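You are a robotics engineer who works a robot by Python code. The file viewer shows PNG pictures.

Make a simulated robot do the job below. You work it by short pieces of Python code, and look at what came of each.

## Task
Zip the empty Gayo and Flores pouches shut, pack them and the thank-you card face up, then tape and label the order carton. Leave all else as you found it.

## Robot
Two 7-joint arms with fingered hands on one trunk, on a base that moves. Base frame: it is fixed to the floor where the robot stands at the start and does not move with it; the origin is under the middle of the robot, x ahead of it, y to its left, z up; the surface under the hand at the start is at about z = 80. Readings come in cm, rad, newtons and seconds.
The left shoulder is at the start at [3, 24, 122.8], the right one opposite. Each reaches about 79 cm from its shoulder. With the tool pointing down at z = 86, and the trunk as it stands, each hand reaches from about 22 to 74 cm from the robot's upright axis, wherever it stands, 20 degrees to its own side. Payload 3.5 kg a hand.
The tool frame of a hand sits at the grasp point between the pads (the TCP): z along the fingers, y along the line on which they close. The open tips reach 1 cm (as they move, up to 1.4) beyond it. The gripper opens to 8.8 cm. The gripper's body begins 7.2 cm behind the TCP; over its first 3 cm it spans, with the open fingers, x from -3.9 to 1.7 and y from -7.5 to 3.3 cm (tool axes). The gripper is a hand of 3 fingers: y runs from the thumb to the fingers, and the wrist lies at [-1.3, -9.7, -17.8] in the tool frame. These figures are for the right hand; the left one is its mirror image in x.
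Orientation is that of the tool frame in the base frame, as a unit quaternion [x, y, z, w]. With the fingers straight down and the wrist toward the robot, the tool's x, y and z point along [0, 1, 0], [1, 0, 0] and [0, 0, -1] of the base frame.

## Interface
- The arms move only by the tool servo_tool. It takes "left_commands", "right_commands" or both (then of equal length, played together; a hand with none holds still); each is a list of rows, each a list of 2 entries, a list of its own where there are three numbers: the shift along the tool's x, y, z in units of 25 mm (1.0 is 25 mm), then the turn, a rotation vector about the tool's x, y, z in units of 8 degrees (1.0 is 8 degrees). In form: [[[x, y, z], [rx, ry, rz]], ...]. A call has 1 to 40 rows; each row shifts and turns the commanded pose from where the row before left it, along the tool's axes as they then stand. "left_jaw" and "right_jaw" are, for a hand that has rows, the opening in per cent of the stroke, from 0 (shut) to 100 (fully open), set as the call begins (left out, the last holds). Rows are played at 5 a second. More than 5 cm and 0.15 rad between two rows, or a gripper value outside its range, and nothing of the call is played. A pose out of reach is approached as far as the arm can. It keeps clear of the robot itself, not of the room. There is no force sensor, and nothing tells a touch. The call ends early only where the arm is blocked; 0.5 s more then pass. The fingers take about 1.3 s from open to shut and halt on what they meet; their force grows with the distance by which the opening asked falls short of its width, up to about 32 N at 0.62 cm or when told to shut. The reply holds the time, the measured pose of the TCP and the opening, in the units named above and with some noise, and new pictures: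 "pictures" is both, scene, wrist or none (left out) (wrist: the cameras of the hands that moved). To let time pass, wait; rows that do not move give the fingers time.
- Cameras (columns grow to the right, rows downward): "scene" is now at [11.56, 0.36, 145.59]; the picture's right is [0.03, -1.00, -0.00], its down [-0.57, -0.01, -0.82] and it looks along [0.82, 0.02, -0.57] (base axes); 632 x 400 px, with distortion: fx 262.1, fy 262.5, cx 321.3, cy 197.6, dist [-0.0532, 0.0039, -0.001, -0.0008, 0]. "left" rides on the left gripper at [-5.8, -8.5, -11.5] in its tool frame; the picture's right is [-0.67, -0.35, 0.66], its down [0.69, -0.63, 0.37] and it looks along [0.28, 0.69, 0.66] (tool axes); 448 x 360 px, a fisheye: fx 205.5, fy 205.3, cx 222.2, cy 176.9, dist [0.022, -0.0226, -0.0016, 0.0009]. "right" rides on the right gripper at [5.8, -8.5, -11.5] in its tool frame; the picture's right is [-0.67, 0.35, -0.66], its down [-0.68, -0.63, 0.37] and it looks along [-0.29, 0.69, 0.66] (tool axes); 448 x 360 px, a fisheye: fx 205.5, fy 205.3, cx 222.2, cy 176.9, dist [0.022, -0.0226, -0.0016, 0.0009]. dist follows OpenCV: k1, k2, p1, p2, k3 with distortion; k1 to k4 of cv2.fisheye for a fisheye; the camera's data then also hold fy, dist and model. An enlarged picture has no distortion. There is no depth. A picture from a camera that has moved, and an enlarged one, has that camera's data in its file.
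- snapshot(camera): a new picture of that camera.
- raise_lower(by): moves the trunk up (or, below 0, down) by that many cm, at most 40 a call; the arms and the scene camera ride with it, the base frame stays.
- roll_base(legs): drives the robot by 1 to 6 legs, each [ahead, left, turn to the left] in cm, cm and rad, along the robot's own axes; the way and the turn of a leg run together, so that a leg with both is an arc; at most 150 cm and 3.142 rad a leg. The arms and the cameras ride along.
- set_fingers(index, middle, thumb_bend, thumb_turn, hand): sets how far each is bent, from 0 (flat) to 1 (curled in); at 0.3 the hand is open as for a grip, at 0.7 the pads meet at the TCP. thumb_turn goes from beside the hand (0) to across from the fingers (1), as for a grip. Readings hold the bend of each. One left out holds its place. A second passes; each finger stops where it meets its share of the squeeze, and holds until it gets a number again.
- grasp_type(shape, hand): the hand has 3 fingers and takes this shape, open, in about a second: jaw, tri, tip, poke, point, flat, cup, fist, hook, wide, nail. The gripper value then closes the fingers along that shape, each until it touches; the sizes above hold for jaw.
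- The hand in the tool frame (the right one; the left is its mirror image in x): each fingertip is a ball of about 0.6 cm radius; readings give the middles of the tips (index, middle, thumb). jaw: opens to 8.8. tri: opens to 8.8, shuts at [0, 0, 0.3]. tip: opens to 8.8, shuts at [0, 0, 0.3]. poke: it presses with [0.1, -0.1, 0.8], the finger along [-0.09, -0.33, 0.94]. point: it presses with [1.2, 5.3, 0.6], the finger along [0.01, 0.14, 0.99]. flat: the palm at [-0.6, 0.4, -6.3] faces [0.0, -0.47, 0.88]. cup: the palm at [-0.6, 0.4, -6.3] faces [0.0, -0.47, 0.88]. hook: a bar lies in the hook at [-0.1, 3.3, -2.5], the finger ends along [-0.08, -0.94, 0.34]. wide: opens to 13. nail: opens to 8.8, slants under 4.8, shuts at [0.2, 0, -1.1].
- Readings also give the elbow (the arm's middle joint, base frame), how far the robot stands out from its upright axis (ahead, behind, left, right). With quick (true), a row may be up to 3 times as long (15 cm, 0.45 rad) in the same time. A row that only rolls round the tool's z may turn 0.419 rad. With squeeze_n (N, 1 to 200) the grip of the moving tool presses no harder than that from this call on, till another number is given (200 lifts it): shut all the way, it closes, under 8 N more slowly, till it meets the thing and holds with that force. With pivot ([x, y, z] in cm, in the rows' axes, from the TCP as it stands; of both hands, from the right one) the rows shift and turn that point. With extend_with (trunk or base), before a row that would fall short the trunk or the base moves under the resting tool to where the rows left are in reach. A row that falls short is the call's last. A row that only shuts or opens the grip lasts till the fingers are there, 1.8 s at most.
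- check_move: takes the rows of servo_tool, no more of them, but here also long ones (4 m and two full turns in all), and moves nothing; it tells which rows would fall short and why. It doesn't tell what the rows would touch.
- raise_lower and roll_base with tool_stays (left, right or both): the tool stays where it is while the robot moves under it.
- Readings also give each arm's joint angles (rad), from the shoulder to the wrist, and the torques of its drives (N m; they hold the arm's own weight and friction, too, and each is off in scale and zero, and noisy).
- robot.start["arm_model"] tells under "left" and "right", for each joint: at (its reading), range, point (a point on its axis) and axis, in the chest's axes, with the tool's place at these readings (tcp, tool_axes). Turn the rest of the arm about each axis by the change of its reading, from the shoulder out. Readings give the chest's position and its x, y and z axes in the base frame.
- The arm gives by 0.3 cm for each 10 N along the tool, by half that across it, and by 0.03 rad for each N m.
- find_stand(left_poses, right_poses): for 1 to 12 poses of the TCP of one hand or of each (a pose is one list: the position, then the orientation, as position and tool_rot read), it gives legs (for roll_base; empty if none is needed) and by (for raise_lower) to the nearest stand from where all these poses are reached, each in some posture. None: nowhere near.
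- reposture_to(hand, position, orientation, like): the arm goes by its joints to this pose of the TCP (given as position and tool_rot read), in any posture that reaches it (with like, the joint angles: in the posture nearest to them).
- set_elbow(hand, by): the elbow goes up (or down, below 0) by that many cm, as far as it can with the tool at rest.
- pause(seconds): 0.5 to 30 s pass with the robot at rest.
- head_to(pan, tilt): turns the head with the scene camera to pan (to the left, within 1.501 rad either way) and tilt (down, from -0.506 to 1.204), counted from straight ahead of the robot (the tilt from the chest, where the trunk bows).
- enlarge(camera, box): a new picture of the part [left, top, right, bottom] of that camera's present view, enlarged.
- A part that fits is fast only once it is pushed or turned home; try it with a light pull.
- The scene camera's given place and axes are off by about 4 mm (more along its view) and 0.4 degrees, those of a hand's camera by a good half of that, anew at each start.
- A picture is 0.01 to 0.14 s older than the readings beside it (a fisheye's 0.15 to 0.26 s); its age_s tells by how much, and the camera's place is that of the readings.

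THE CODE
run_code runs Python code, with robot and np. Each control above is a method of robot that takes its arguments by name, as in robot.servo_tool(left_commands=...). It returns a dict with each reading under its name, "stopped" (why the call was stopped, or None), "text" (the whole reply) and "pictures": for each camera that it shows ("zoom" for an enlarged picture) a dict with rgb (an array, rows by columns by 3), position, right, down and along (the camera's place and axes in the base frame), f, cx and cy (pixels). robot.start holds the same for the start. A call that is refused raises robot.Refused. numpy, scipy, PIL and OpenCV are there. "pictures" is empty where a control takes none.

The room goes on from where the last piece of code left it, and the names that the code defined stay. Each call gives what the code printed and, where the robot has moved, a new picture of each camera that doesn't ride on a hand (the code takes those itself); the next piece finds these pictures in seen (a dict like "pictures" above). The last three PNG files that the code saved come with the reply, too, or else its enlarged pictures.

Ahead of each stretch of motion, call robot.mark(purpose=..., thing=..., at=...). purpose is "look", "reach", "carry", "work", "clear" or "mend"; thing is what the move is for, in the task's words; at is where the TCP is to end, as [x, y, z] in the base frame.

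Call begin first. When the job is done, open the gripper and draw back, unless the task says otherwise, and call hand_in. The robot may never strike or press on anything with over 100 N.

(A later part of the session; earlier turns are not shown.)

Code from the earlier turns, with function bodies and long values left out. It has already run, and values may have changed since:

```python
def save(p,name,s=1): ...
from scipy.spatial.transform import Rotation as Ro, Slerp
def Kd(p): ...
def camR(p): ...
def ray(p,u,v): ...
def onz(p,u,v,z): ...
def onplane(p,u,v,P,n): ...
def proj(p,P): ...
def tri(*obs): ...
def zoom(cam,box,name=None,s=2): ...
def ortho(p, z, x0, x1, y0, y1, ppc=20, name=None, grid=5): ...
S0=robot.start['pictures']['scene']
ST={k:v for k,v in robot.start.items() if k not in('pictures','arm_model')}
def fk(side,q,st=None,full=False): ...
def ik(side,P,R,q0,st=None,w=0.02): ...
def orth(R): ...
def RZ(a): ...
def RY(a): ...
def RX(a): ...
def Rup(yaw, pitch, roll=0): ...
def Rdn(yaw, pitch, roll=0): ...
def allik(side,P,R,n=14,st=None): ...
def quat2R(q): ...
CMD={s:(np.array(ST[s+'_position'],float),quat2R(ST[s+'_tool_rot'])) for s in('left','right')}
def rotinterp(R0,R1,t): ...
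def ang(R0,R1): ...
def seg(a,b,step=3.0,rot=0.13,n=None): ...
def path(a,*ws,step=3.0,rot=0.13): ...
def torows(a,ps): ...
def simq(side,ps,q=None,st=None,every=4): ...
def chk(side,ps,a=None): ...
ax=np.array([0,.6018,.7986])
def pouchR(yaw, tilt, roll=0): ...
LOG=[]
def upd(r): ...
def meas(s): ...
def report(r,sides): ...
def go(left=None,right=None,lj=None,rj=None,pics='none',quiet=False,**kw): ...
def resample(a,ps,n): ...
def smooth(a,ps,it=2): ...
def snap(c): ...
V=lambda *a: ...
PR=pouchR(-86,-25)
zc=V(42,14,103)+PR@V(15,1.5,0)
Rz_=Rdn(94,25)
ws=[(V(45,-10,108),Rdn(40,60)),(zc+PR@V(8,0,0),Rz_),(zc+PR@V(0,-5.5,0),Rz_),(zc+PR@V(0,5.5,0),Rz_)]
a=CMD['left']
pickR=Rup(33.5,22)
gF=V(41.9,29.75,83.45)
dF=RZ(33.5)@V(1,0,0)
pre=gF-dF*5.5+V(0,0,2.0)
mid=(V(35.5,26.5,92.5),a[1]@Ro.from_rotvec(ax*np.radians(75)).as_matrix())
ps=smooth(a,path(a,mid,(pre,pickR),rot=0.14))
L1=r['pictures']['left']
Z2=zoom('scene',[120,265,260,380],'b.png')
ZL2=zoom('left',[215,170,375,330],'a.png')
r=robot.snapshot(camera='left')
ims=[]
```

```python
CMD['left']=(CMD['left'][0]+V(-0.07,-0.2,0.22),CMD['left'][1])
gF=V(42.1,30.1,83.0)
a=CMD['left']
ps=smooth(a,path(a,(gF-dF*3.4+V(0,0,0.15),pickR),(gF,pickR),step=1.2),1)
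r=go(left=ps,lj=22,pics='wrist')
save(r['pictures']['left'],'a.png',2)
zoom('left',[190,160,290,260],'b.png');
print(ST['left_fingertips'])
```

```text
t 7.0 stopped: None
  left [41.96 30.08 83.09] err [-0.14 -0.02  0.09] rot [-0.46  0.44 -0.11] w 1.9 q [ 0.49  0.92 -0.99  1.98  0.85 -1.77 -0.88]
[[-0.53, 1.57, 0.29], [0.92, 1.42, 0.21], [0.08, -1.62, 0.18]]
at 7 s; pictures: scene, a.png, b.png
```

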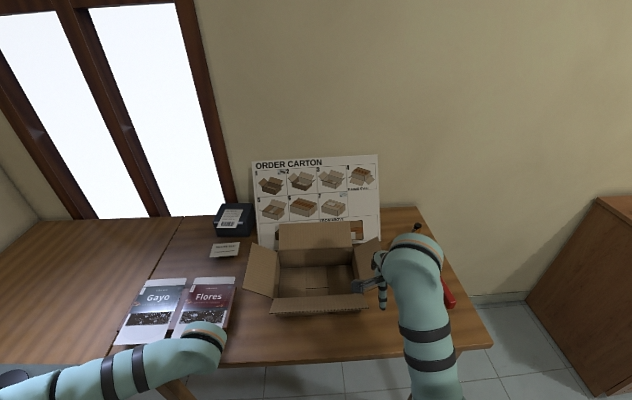

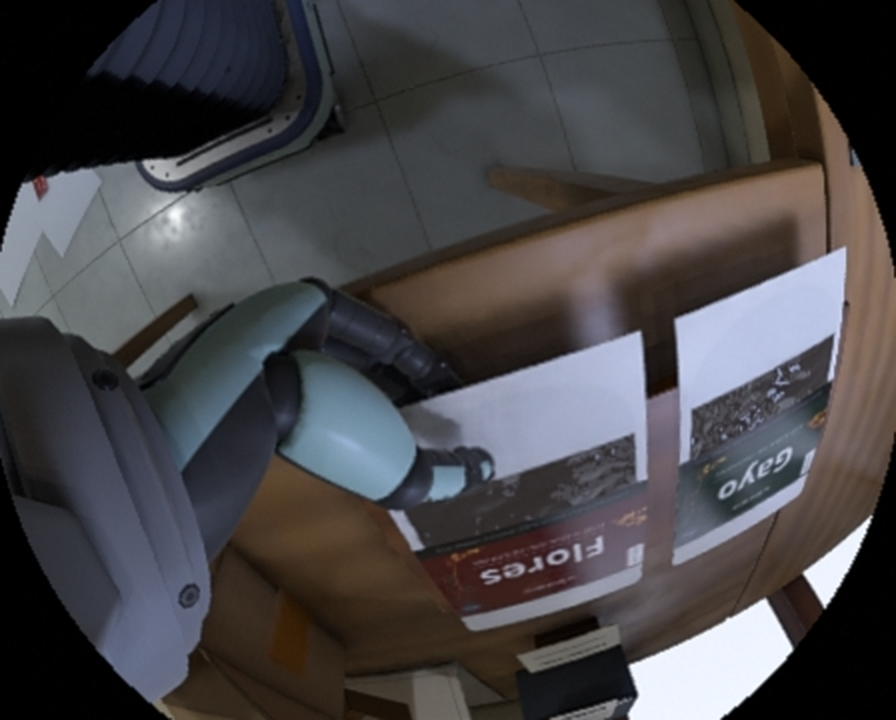

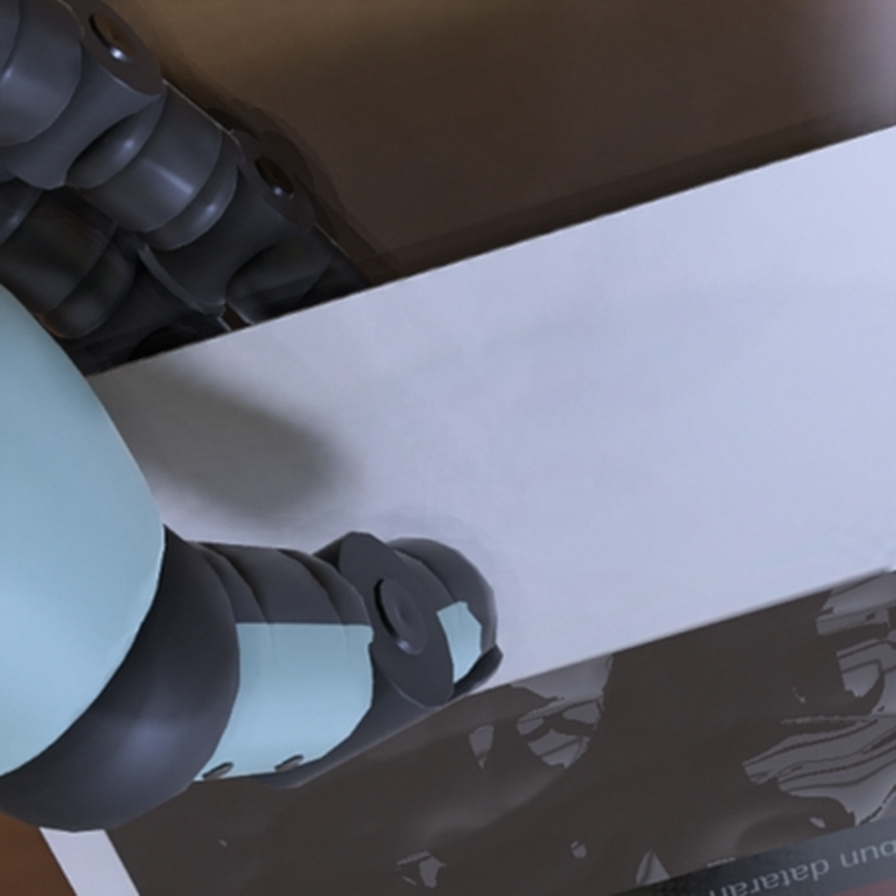

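```python
r=go(left=[CMD['left']],lj=0,pics='wrist')
print(ST['left_fingertips'],ST['left_bend'])
save(r['pictures']['left'],'a.png',2)
robot.mark(purpose='carry',thing='Flores pouch',at=[41,27,97])
a=CMD['left']
ps=smooth(a,path(a,(gF+V(-0.3,0,3),RY(-8)@pickR,1.0),(V(41,27,97),RZ(-12)@RY(-18)@pickR,2.5)),1)
r=go(left=ps,pics='both')
L2=r['pictures']['left']; S2=r['pictures']['scene']; save(L2,'b.png',2)
ZP=zoom('scene',[150,230,300,370],'c.png')
```

```text
t 8.3 stopped: None
  left [42.08 30.16 82.88] err [-0.02  0.06 -0.12] rot [-0.11  0.14  0.27] w 0.01 q [ 0.49  0.91 -1.    1.98  0.84 -1.77 -0.88]
[[-0.16, 0.14, 0.33], [0.96, 0.2, 0.45], [0.29, -0.85, 0.49]] [0.69, 0.7, 0.7, 1.0]
t 10.6 stopped: None
  left [40.91 27.1  96.97] err [-0.09  0.1  -0.03] rot [-0.03  0.22 -0.01] w 0.01 q [ 0.48  1.1  -0.91  2.44  0.72 -1.85 -0.83]
at 11 s; pictures: scene, a.png, b.png, c.png
```

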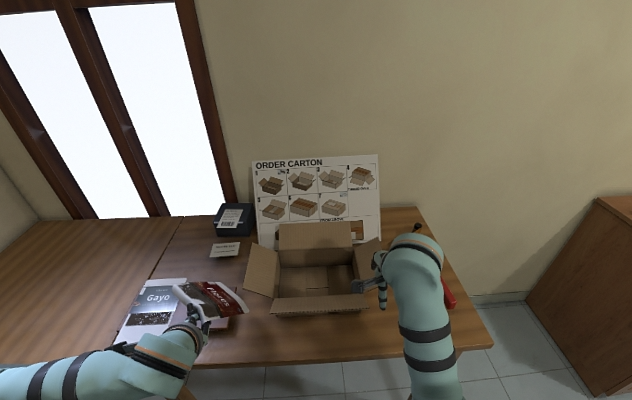

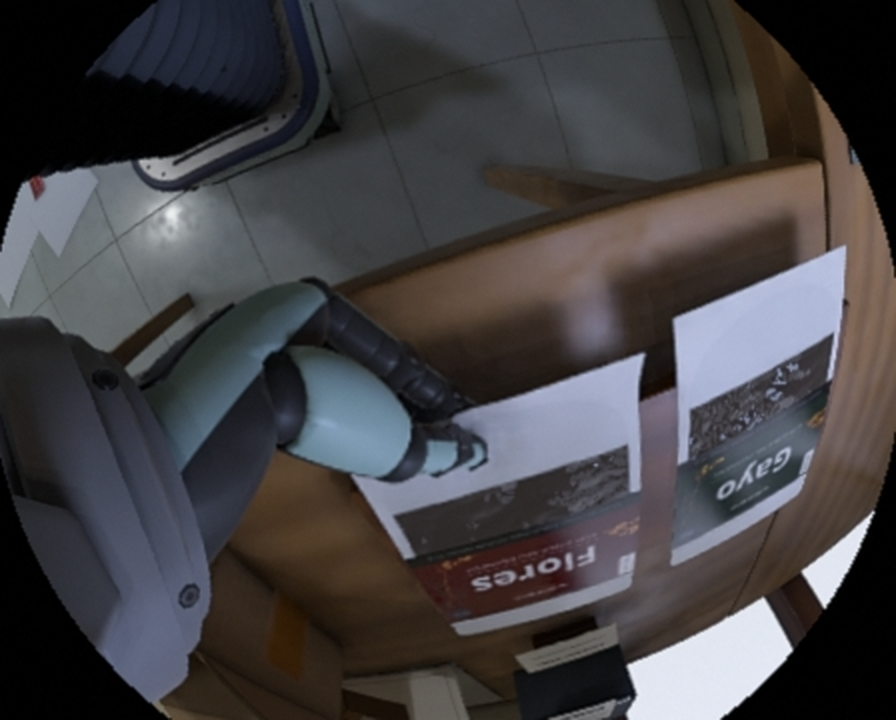

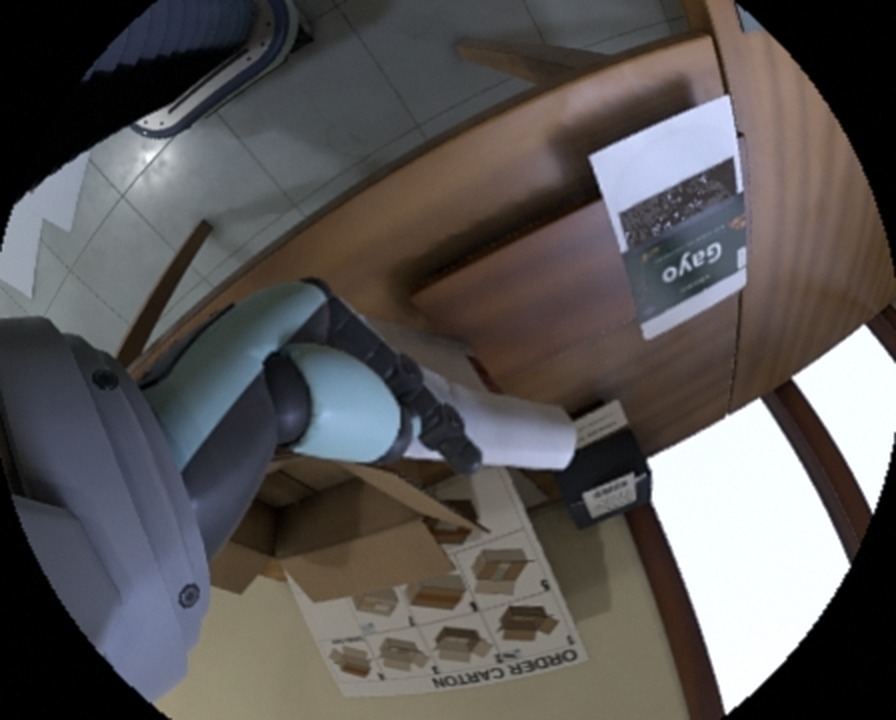

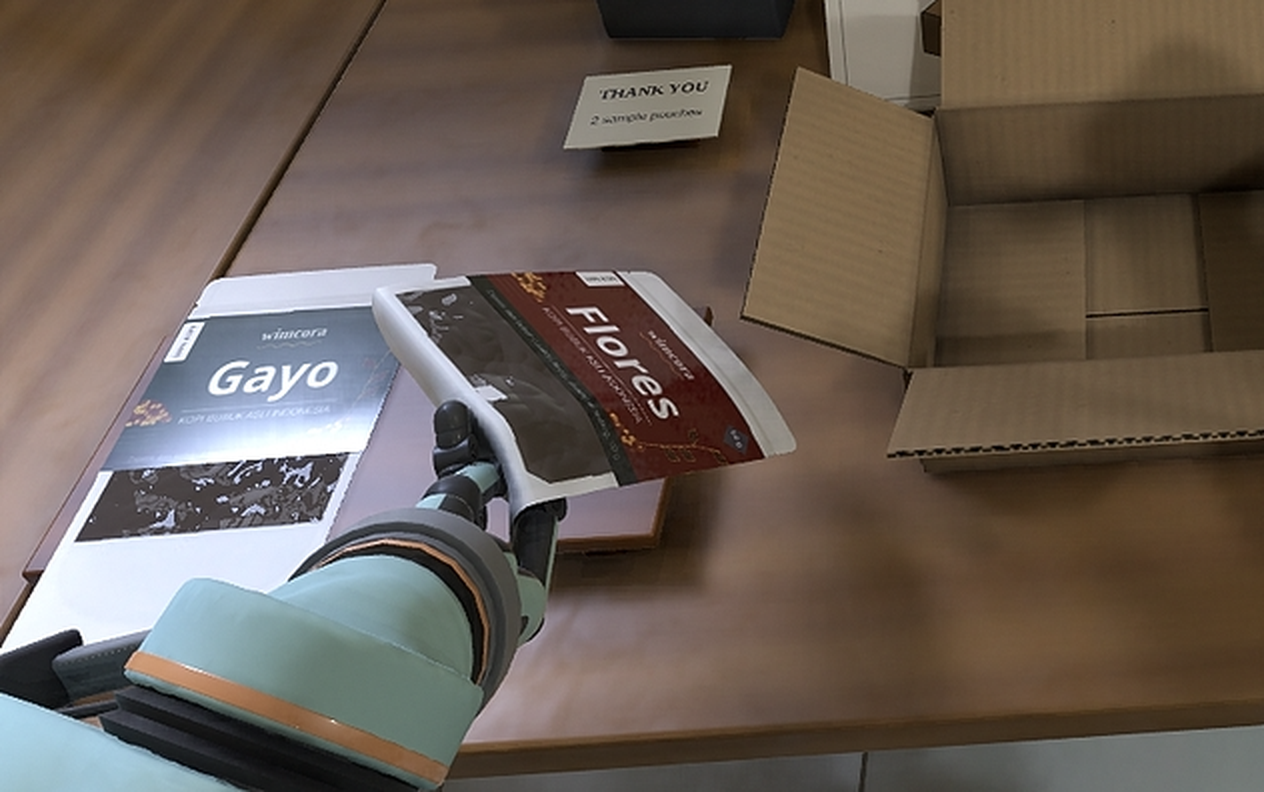

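```python
print(ST['left_fingertips'],ST['left_bend'])
ZP2=zoom('scene',[165,270,255,345],'a.png')
ZL4=zoom('left',[150,130,300,260],'b.png')
ZR4=zoom('right',[10,20,130,110],'c.png')
R2=snap('right')
```

```text
[[-0.27, -1.71, -0.77], [1.11, 0.82, 0.68], [0.27, 1.53, -0.58]] [0.79, 0.64, 0.73, 1.0]
at 16 s; pictures: a.png, b.png, c.png
```

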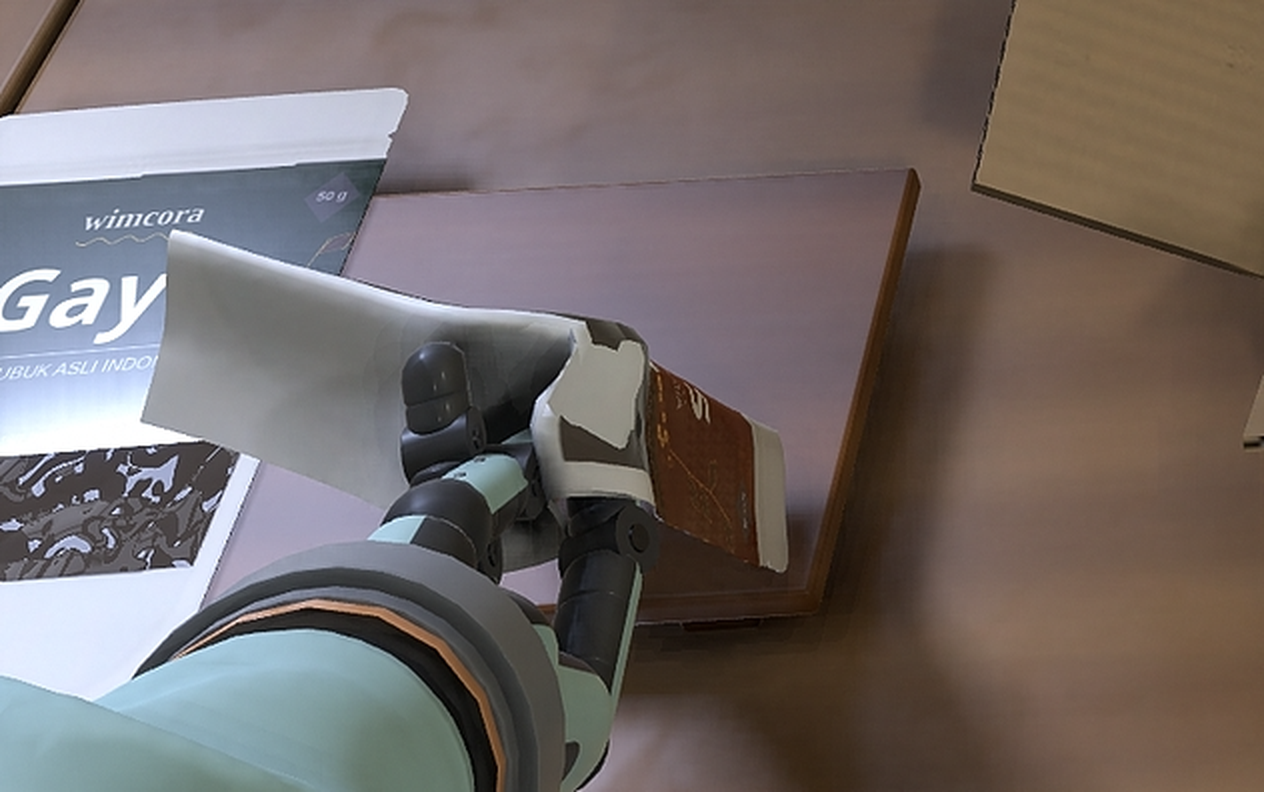

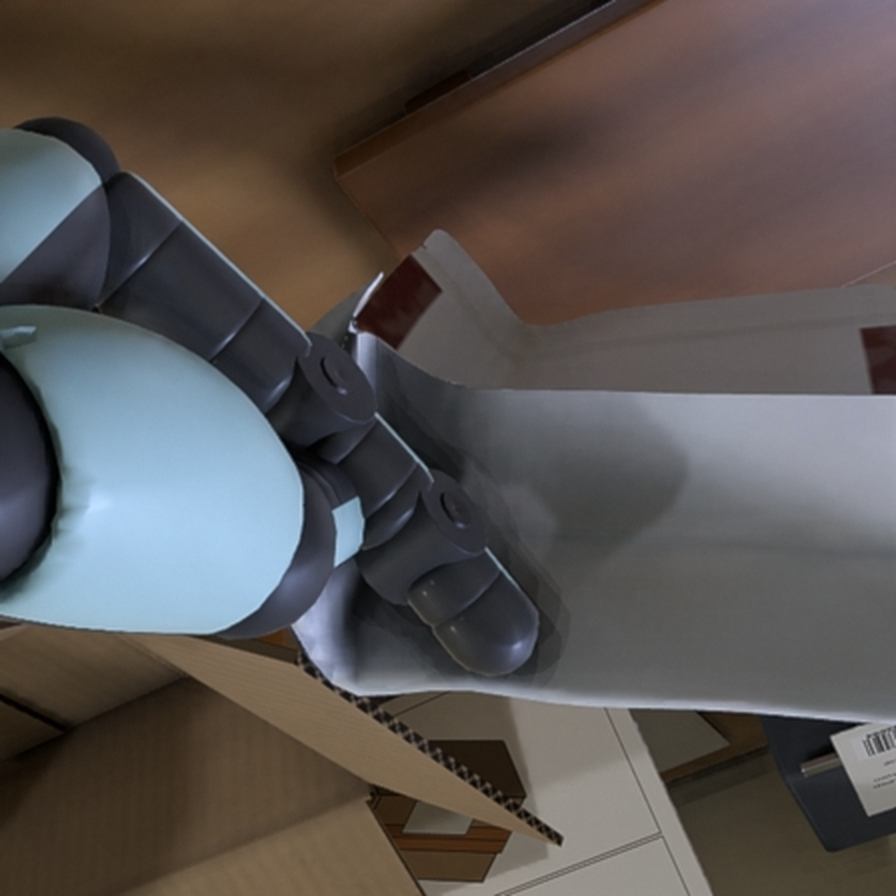

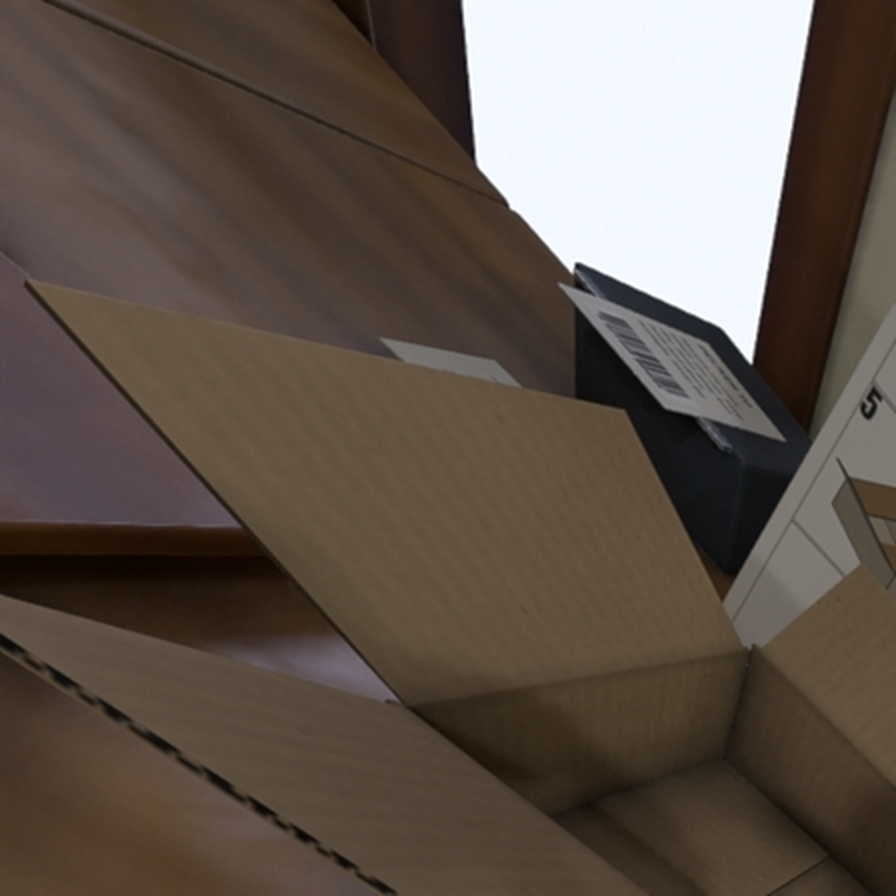

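```python
ZP2=zoom('scene',[165,270,255,345],'a.png')
ZL4=zoom('left',[160,110,330,270],'b.png')
save(snap('right'),'c.png',2)
```

```text
at 20 s; pictures: a.png, b.png, c.png
```

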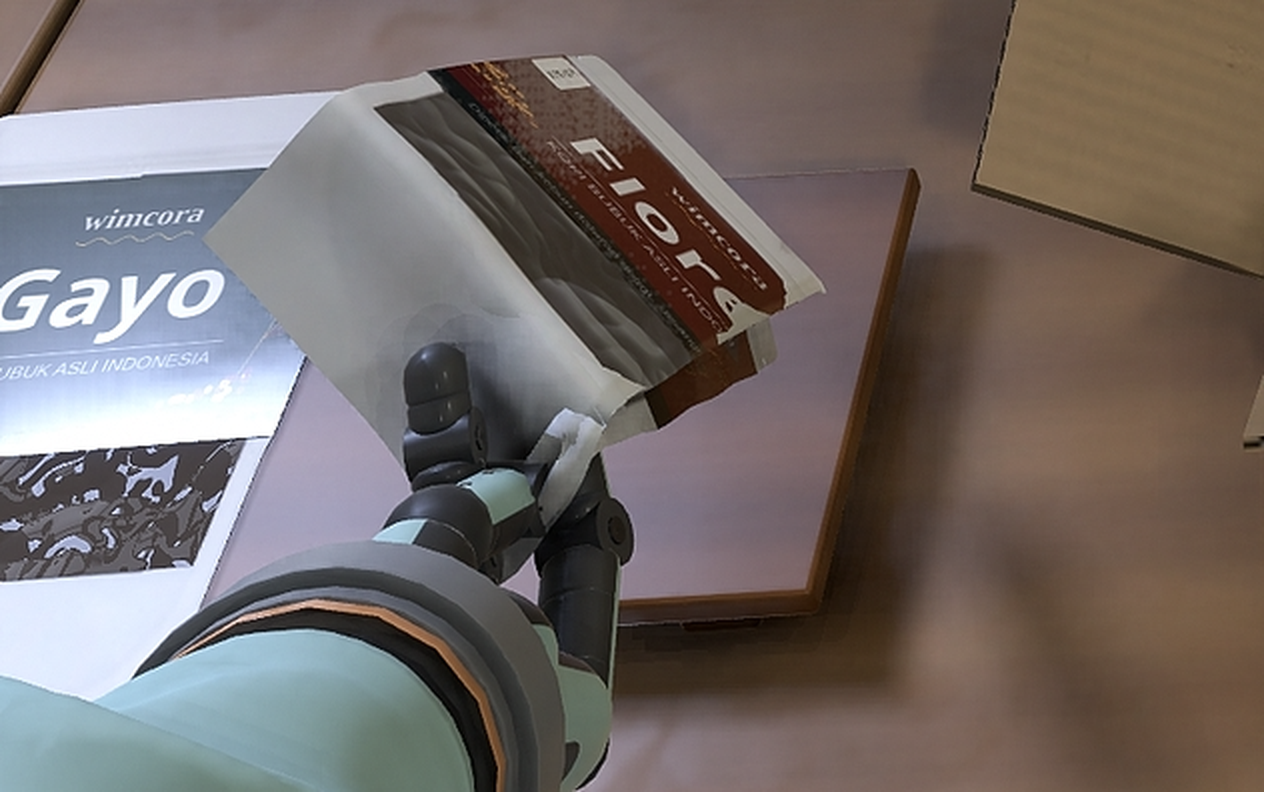

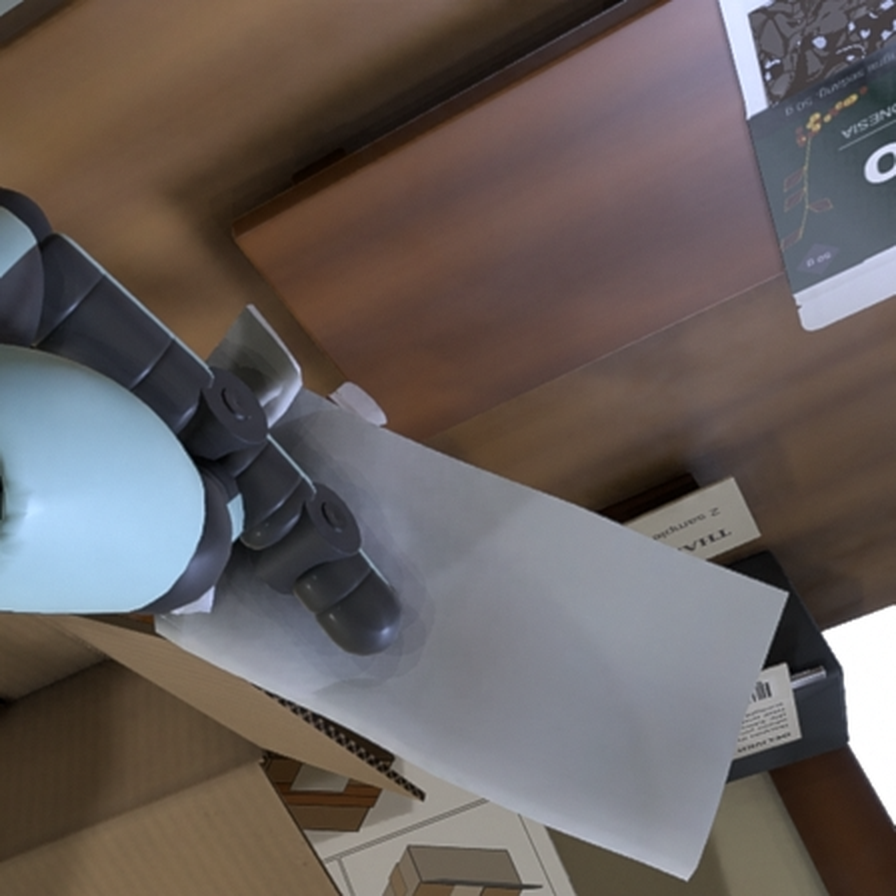

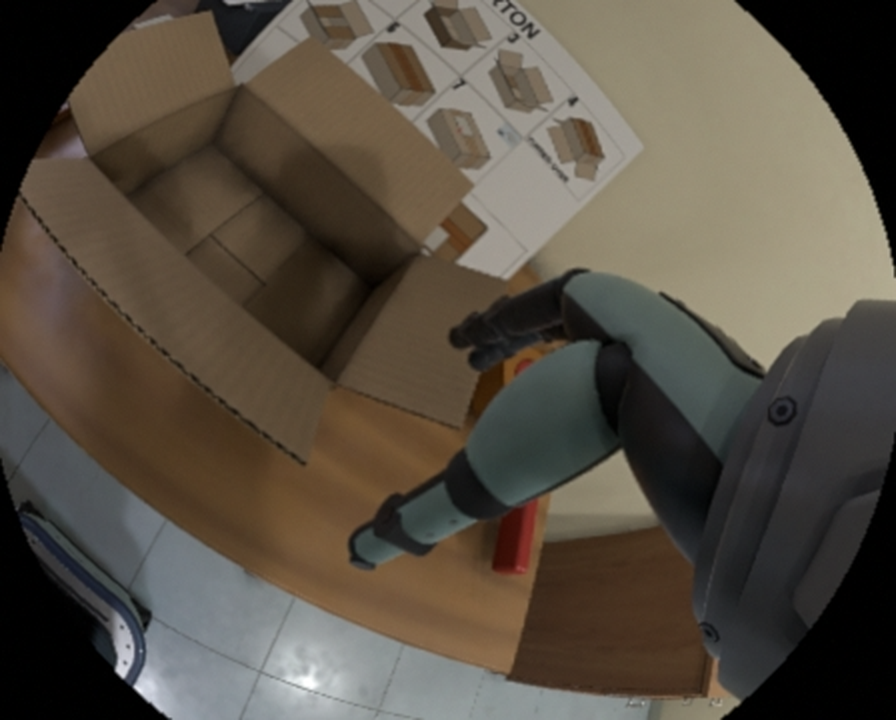

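```python
print('bottom left corner',tri((ZP2,203,238),(ZL4,785,595)))
print('ridge left',tri((ZP2,340,92),(ZL4,688,878)))
print('bottom right corner',tri((ZP2,563,410),(ZL4,210,610)))
print('zip right corner',tri((ZP2,775,360),(ZL4,350,385)))
for z in (90,95,100): print(z,onz(ZP2,590,57,z),onz(ZP2,825,290,z),onz(ZP2,640,388,z))
for z in (88,92,96): print(z,onz(ZP,655,273,z),onz(ZP,795,448,z))
print(meas('left'))
```

```text
bottom left corner (array([42.74, 32.94, 99.24]), np.float64(0.06))
ridge left (array([ 44.34,  30.04, 101.94]), np.float64(0.03))
bottom right corner (array([40.14, 24.94, 97.66]), np.float64(0.03))
zip right corner (array([48.49, 26.1 , 86.13]), np.float64(0.03))
90 [54.57 32.19 90.  ] [47.96 23.86 90.  ] [45.33 27.33 90.  ]
95 [50.7  29.33 95.  ] [44.69 21.74 95.  ] [42.29 24.9  95.  ]
100 [ 46.84  26.47 100.  ] [ 41.42  19.63 100.  ] [ 39.26  22.48 100.  ]
88 [54.71 26.8  88.  ] [45.74 17.65 88.  ]
92 [51.72 24.96 92.  ] [43.36 16.45 92.  ]
96 [48.72 23.13 96.  ] [40.99 15.25 96.  ]
(array([40.91, 27.1 , 96.97]), array([[ 0.34, -0.06,  0.94],
       [-0.92, -0.2 ,  0.32],
       [ 0.17, -0.98, -0.12]]))
at 20 s; pictures: none, as the robot has not moved
```

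```python
robot.mark(purpose='mend',thing='Flores pouch',at=[41.5,31,85.5])
a=CMD['left']
ps=smooth(a,path(a,(V(46.5,31,96.5),Rup(46,5),1.6),(V(44.5,31,90.5),Rup(46,8),1.3),(V(41.5,31,85.5),Rup(46,12),1.2)),2)
r=go(left=ps,pics='both')
print(ST['left_fingertips'],ST['left_bend'])
save(r['pictures']['left'],'a.png',2)
ZP=zoom('scene',[140,260,270,365],'b.png')
```

```text
t 23.7 stopped: None
  left [41.48 31.   85.58] err [-0.02  0.    0.08] rot [-0.37  0.33  0.32] w 0.01 q [ 0.46  0.8  -0.96  1.97  0.82 -2.12 -0.56]
[[-0.19, -1.8, -0.71], [0.84, -0.44, 0.16], [0.27, 2.08, -1.03]] [0.79, 0.73, 0.76, 1.0]
at 24 s; pictures: scene, a.png, b.png
```

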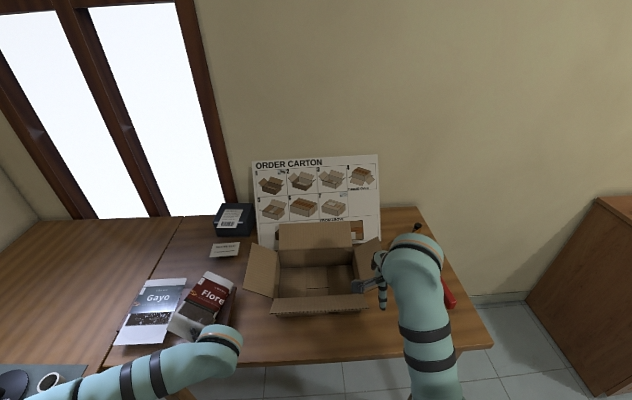

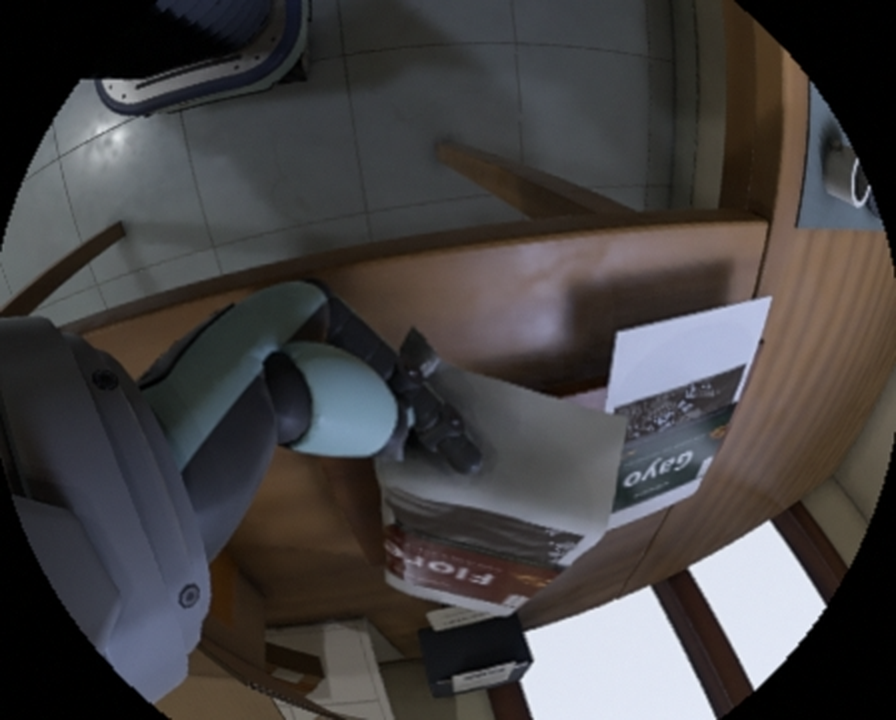

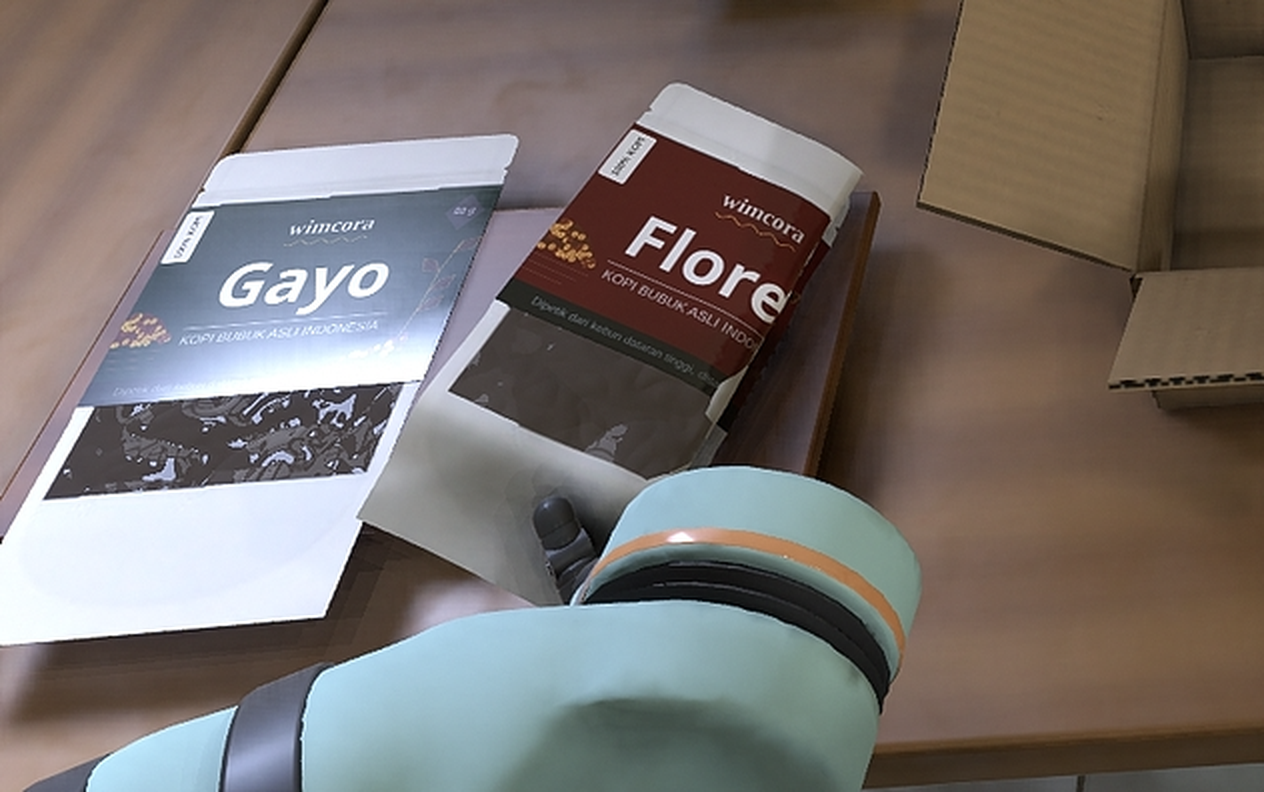

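```python
a=CMD['left']
r=go(left=path(a,(V(40.3,31,85.0),Rup(46,14),0.4)),lj=28,pics='both')
print(ST['left_fingertips'],ST['left_bend'])
import time; time.sleep(1.5)
save(snap('left'),'a.png',2)
ZP=zoom('scene',[140,260,270,365],'b.png')
```

```text
t 28.7 stopped: None
  left [40.19 31.02 84.85] err [-0.11  0.02 -0.15] rot [ 0.06 -0.06  0.18] w 3.75 q [ 0.44  0.82 -0.96  2.    0.83 -2.12 -0.55]
[[-0.47, 2.62, 0.27], [0.9, 2.32, 0.41], [-0.16, -3.03, 0.3]] [0.52, 0.55, 0.5, 1.0]
at 29 s; pictures: scene, a.png, b.png
```

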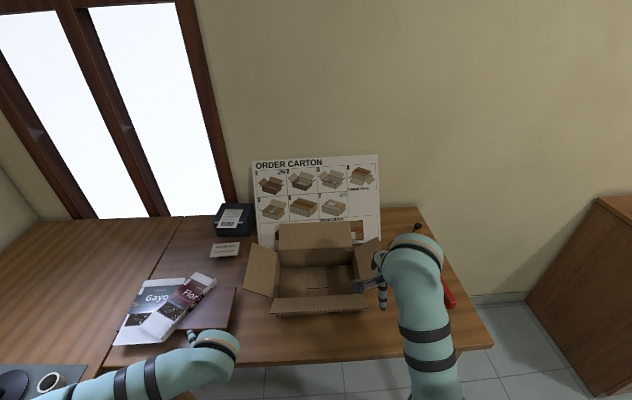

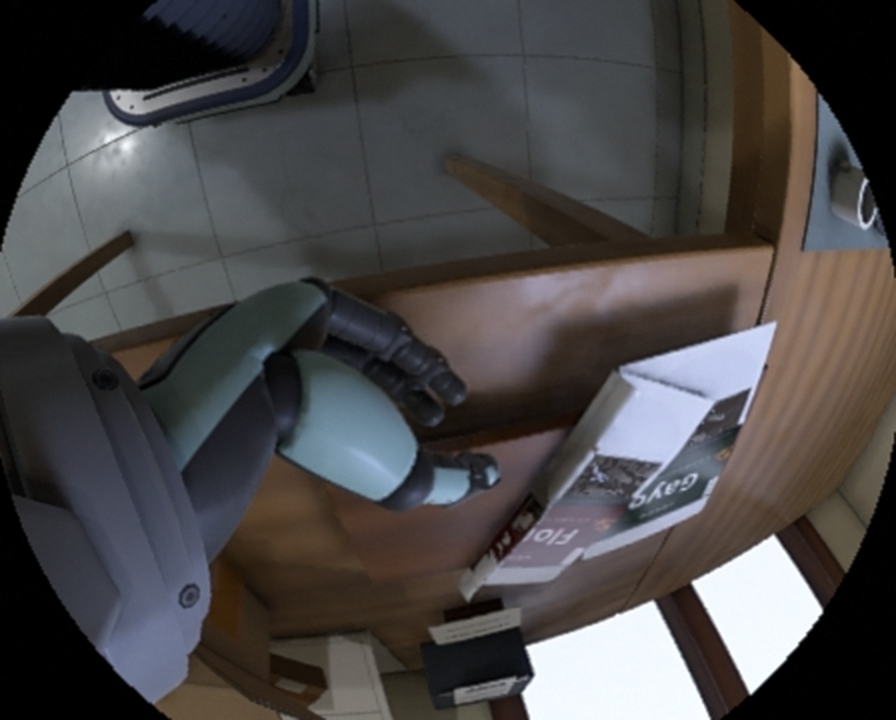

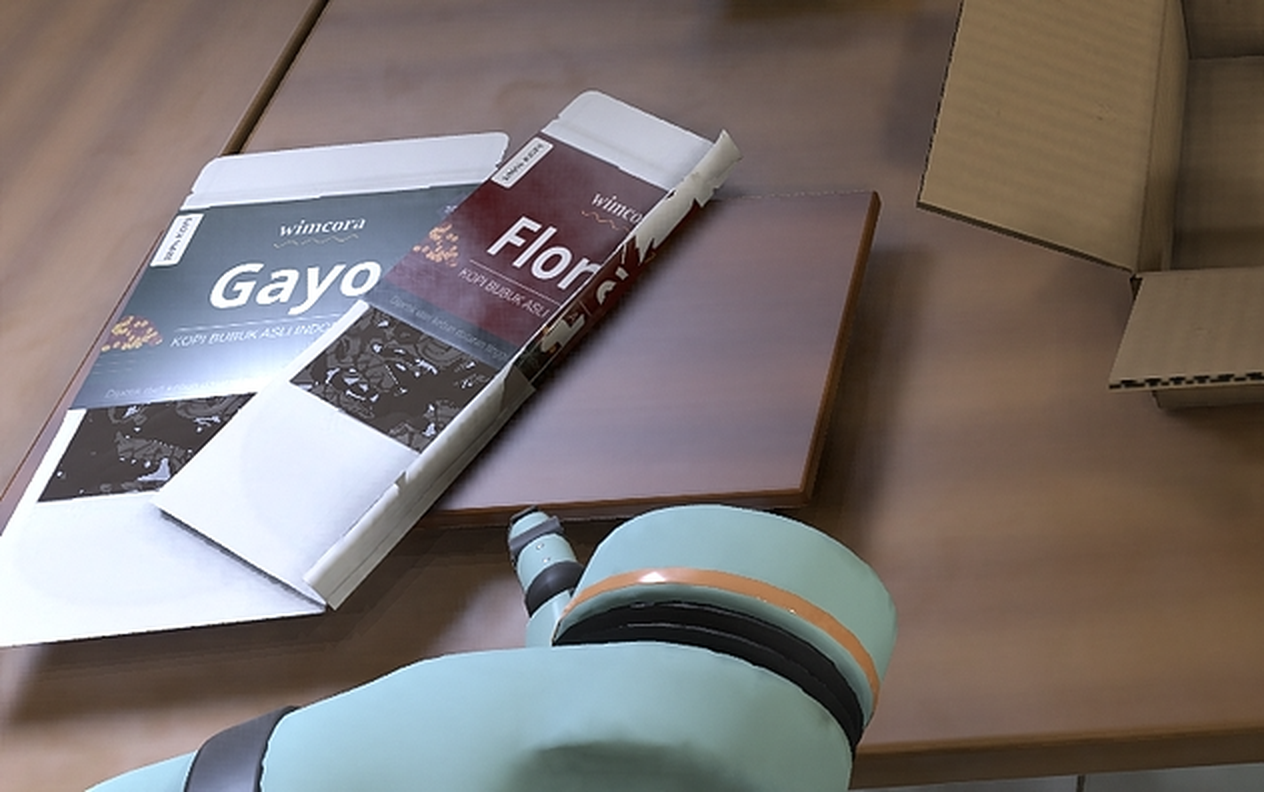

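```python
ZP=zoom('scene',[135,265,230,345],'a.png')
ZL5=zoom('left',[215,170,375,320],'b.png')
ZL6=zoom('left',[265,170,335,250],'c.png')
```

```text
at 29 s; pictures: a.png, b.png, c.png
```

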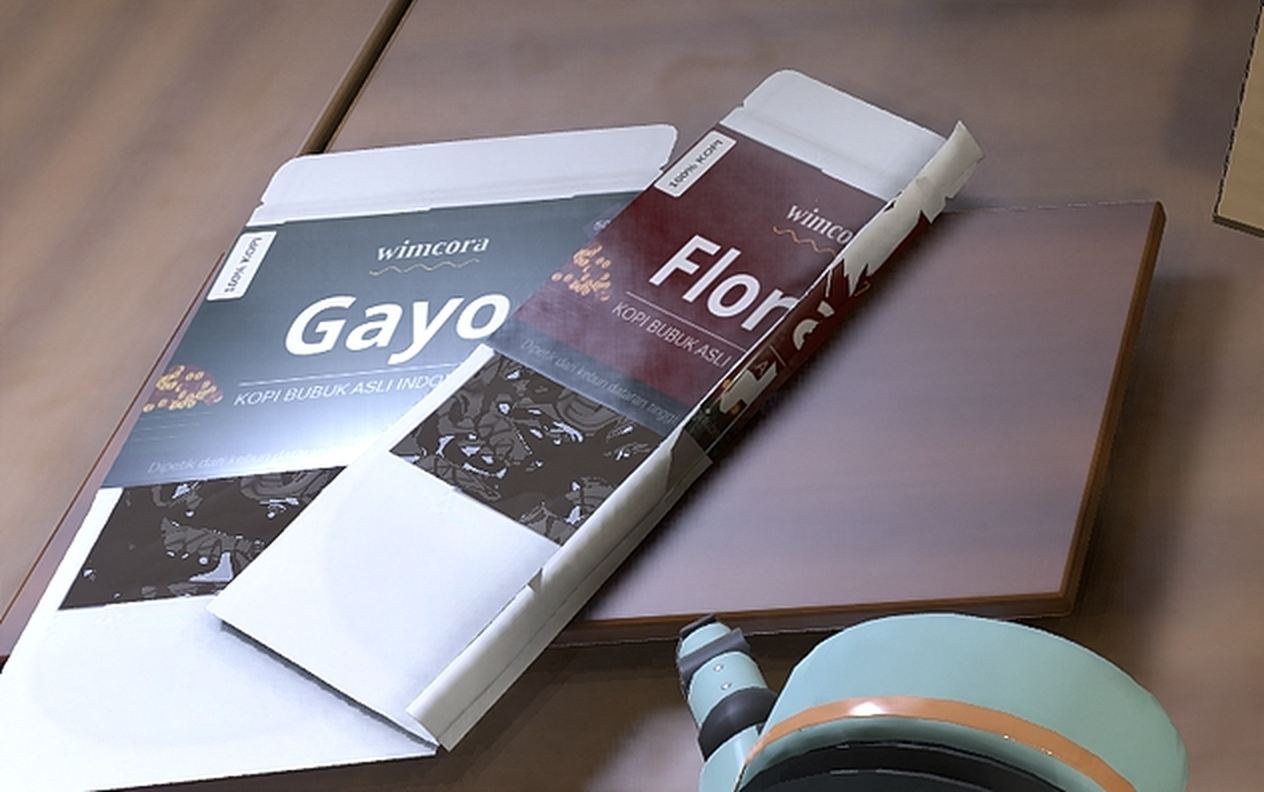

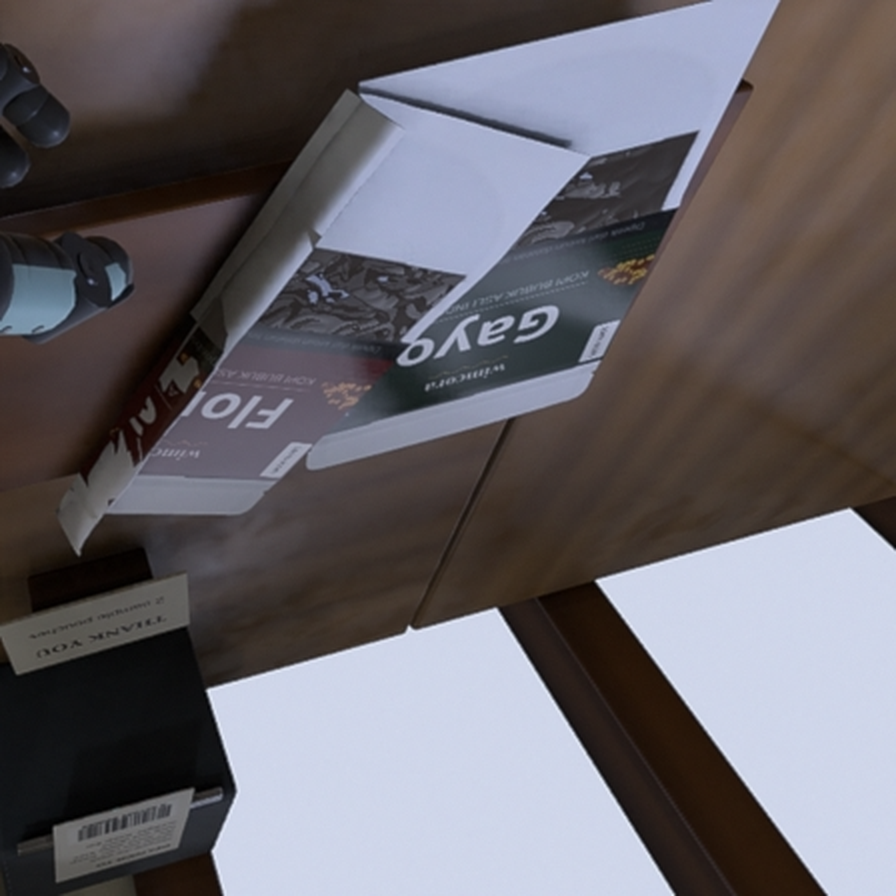

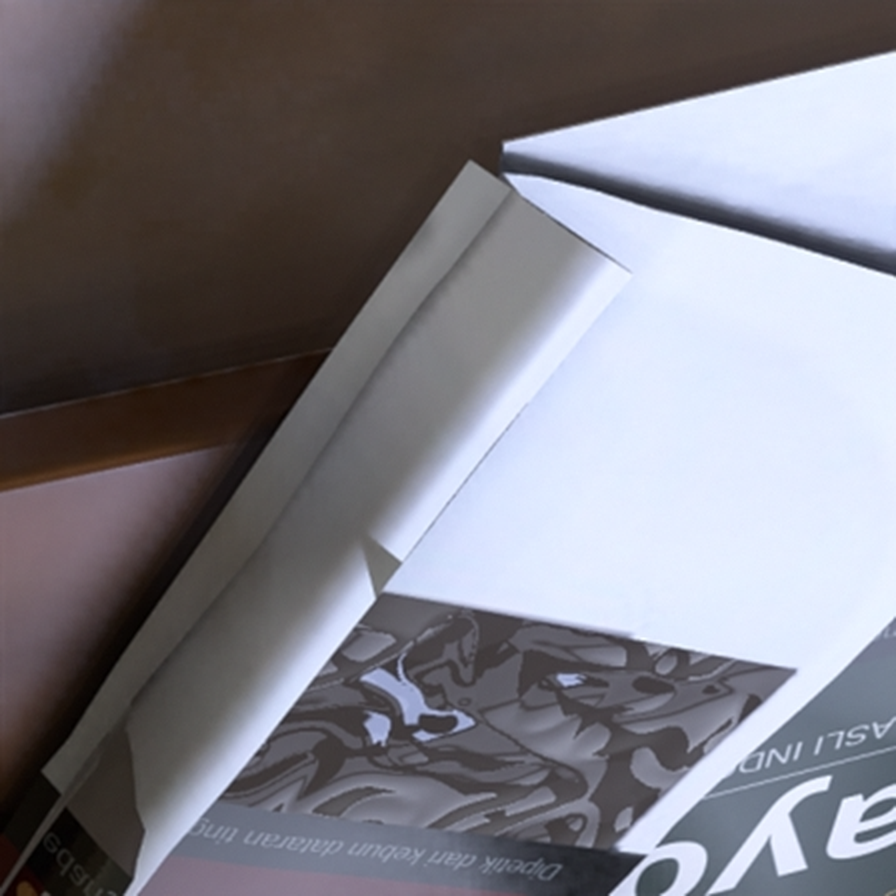

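```python
for nm,a_,b_ in [('A edge',(449,749),(471,160)),('B',(437,742),(508,182)),('C ridge',(407,710),(632,272))]:
    print(nm,tri((ZP,*a_),(ZL6,*b_)))
for nm,a_,b_ in [('bottom left',(206,607),(590,155)),('far ridge',(959,121),(79,555)),('far edge',(985,155),(57,515)),('far left',(780,70),(255,513)),('label edge bottom',(711,461),(192,313)),('win left',(390,451),(466,275)),('gayo NR',(436,752),(359,82)),('far fold',(948,140),(103,515))]:
    print(nm,tri((ZP,*a_),(ZL5,*b_)))
ZPa=zoom('scene',[180,268,222,300],'a.png')
ZPb=zoom('scene',[138,312,185,345],'b.png')
ZL7=zoom('left',[220,235,290,310],'c.png')
```

```text
A edge (array([40.21, 38.82, 82.75]), np.float64(0.04))
B (array([40.18, 38.94, 83.16]), np.float64(0.03))
C ridge (array([40.34, 39.37, 84.38]), np.float64(0.05))
bottom left (array([43.37, 46.83, 83.13]), np.float64(0.04))
far ridge (array([58.29, 32.09, 84.17]), np.float64(0.03))
far edge (array([58.1 , 31.56, 82.8 ]), np.float64(0.0))
far left (array([61.33, 39.64, 82.66]), np.float64(0.2))
label edge bottom (array([48.  , 35.67, 82.68]), np.float64(0.01))
win left (array([47.8 , 44.44, 83.12]), np.float64(0.03))
gayo NR (array([40.23, 39.26, 82.51]), np.float64(0.06))
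far fold (array([58.79, 33.17, 82.71]), np.float64(0.18))
at 29 s; pictures: a.png, b.png, c.png
```

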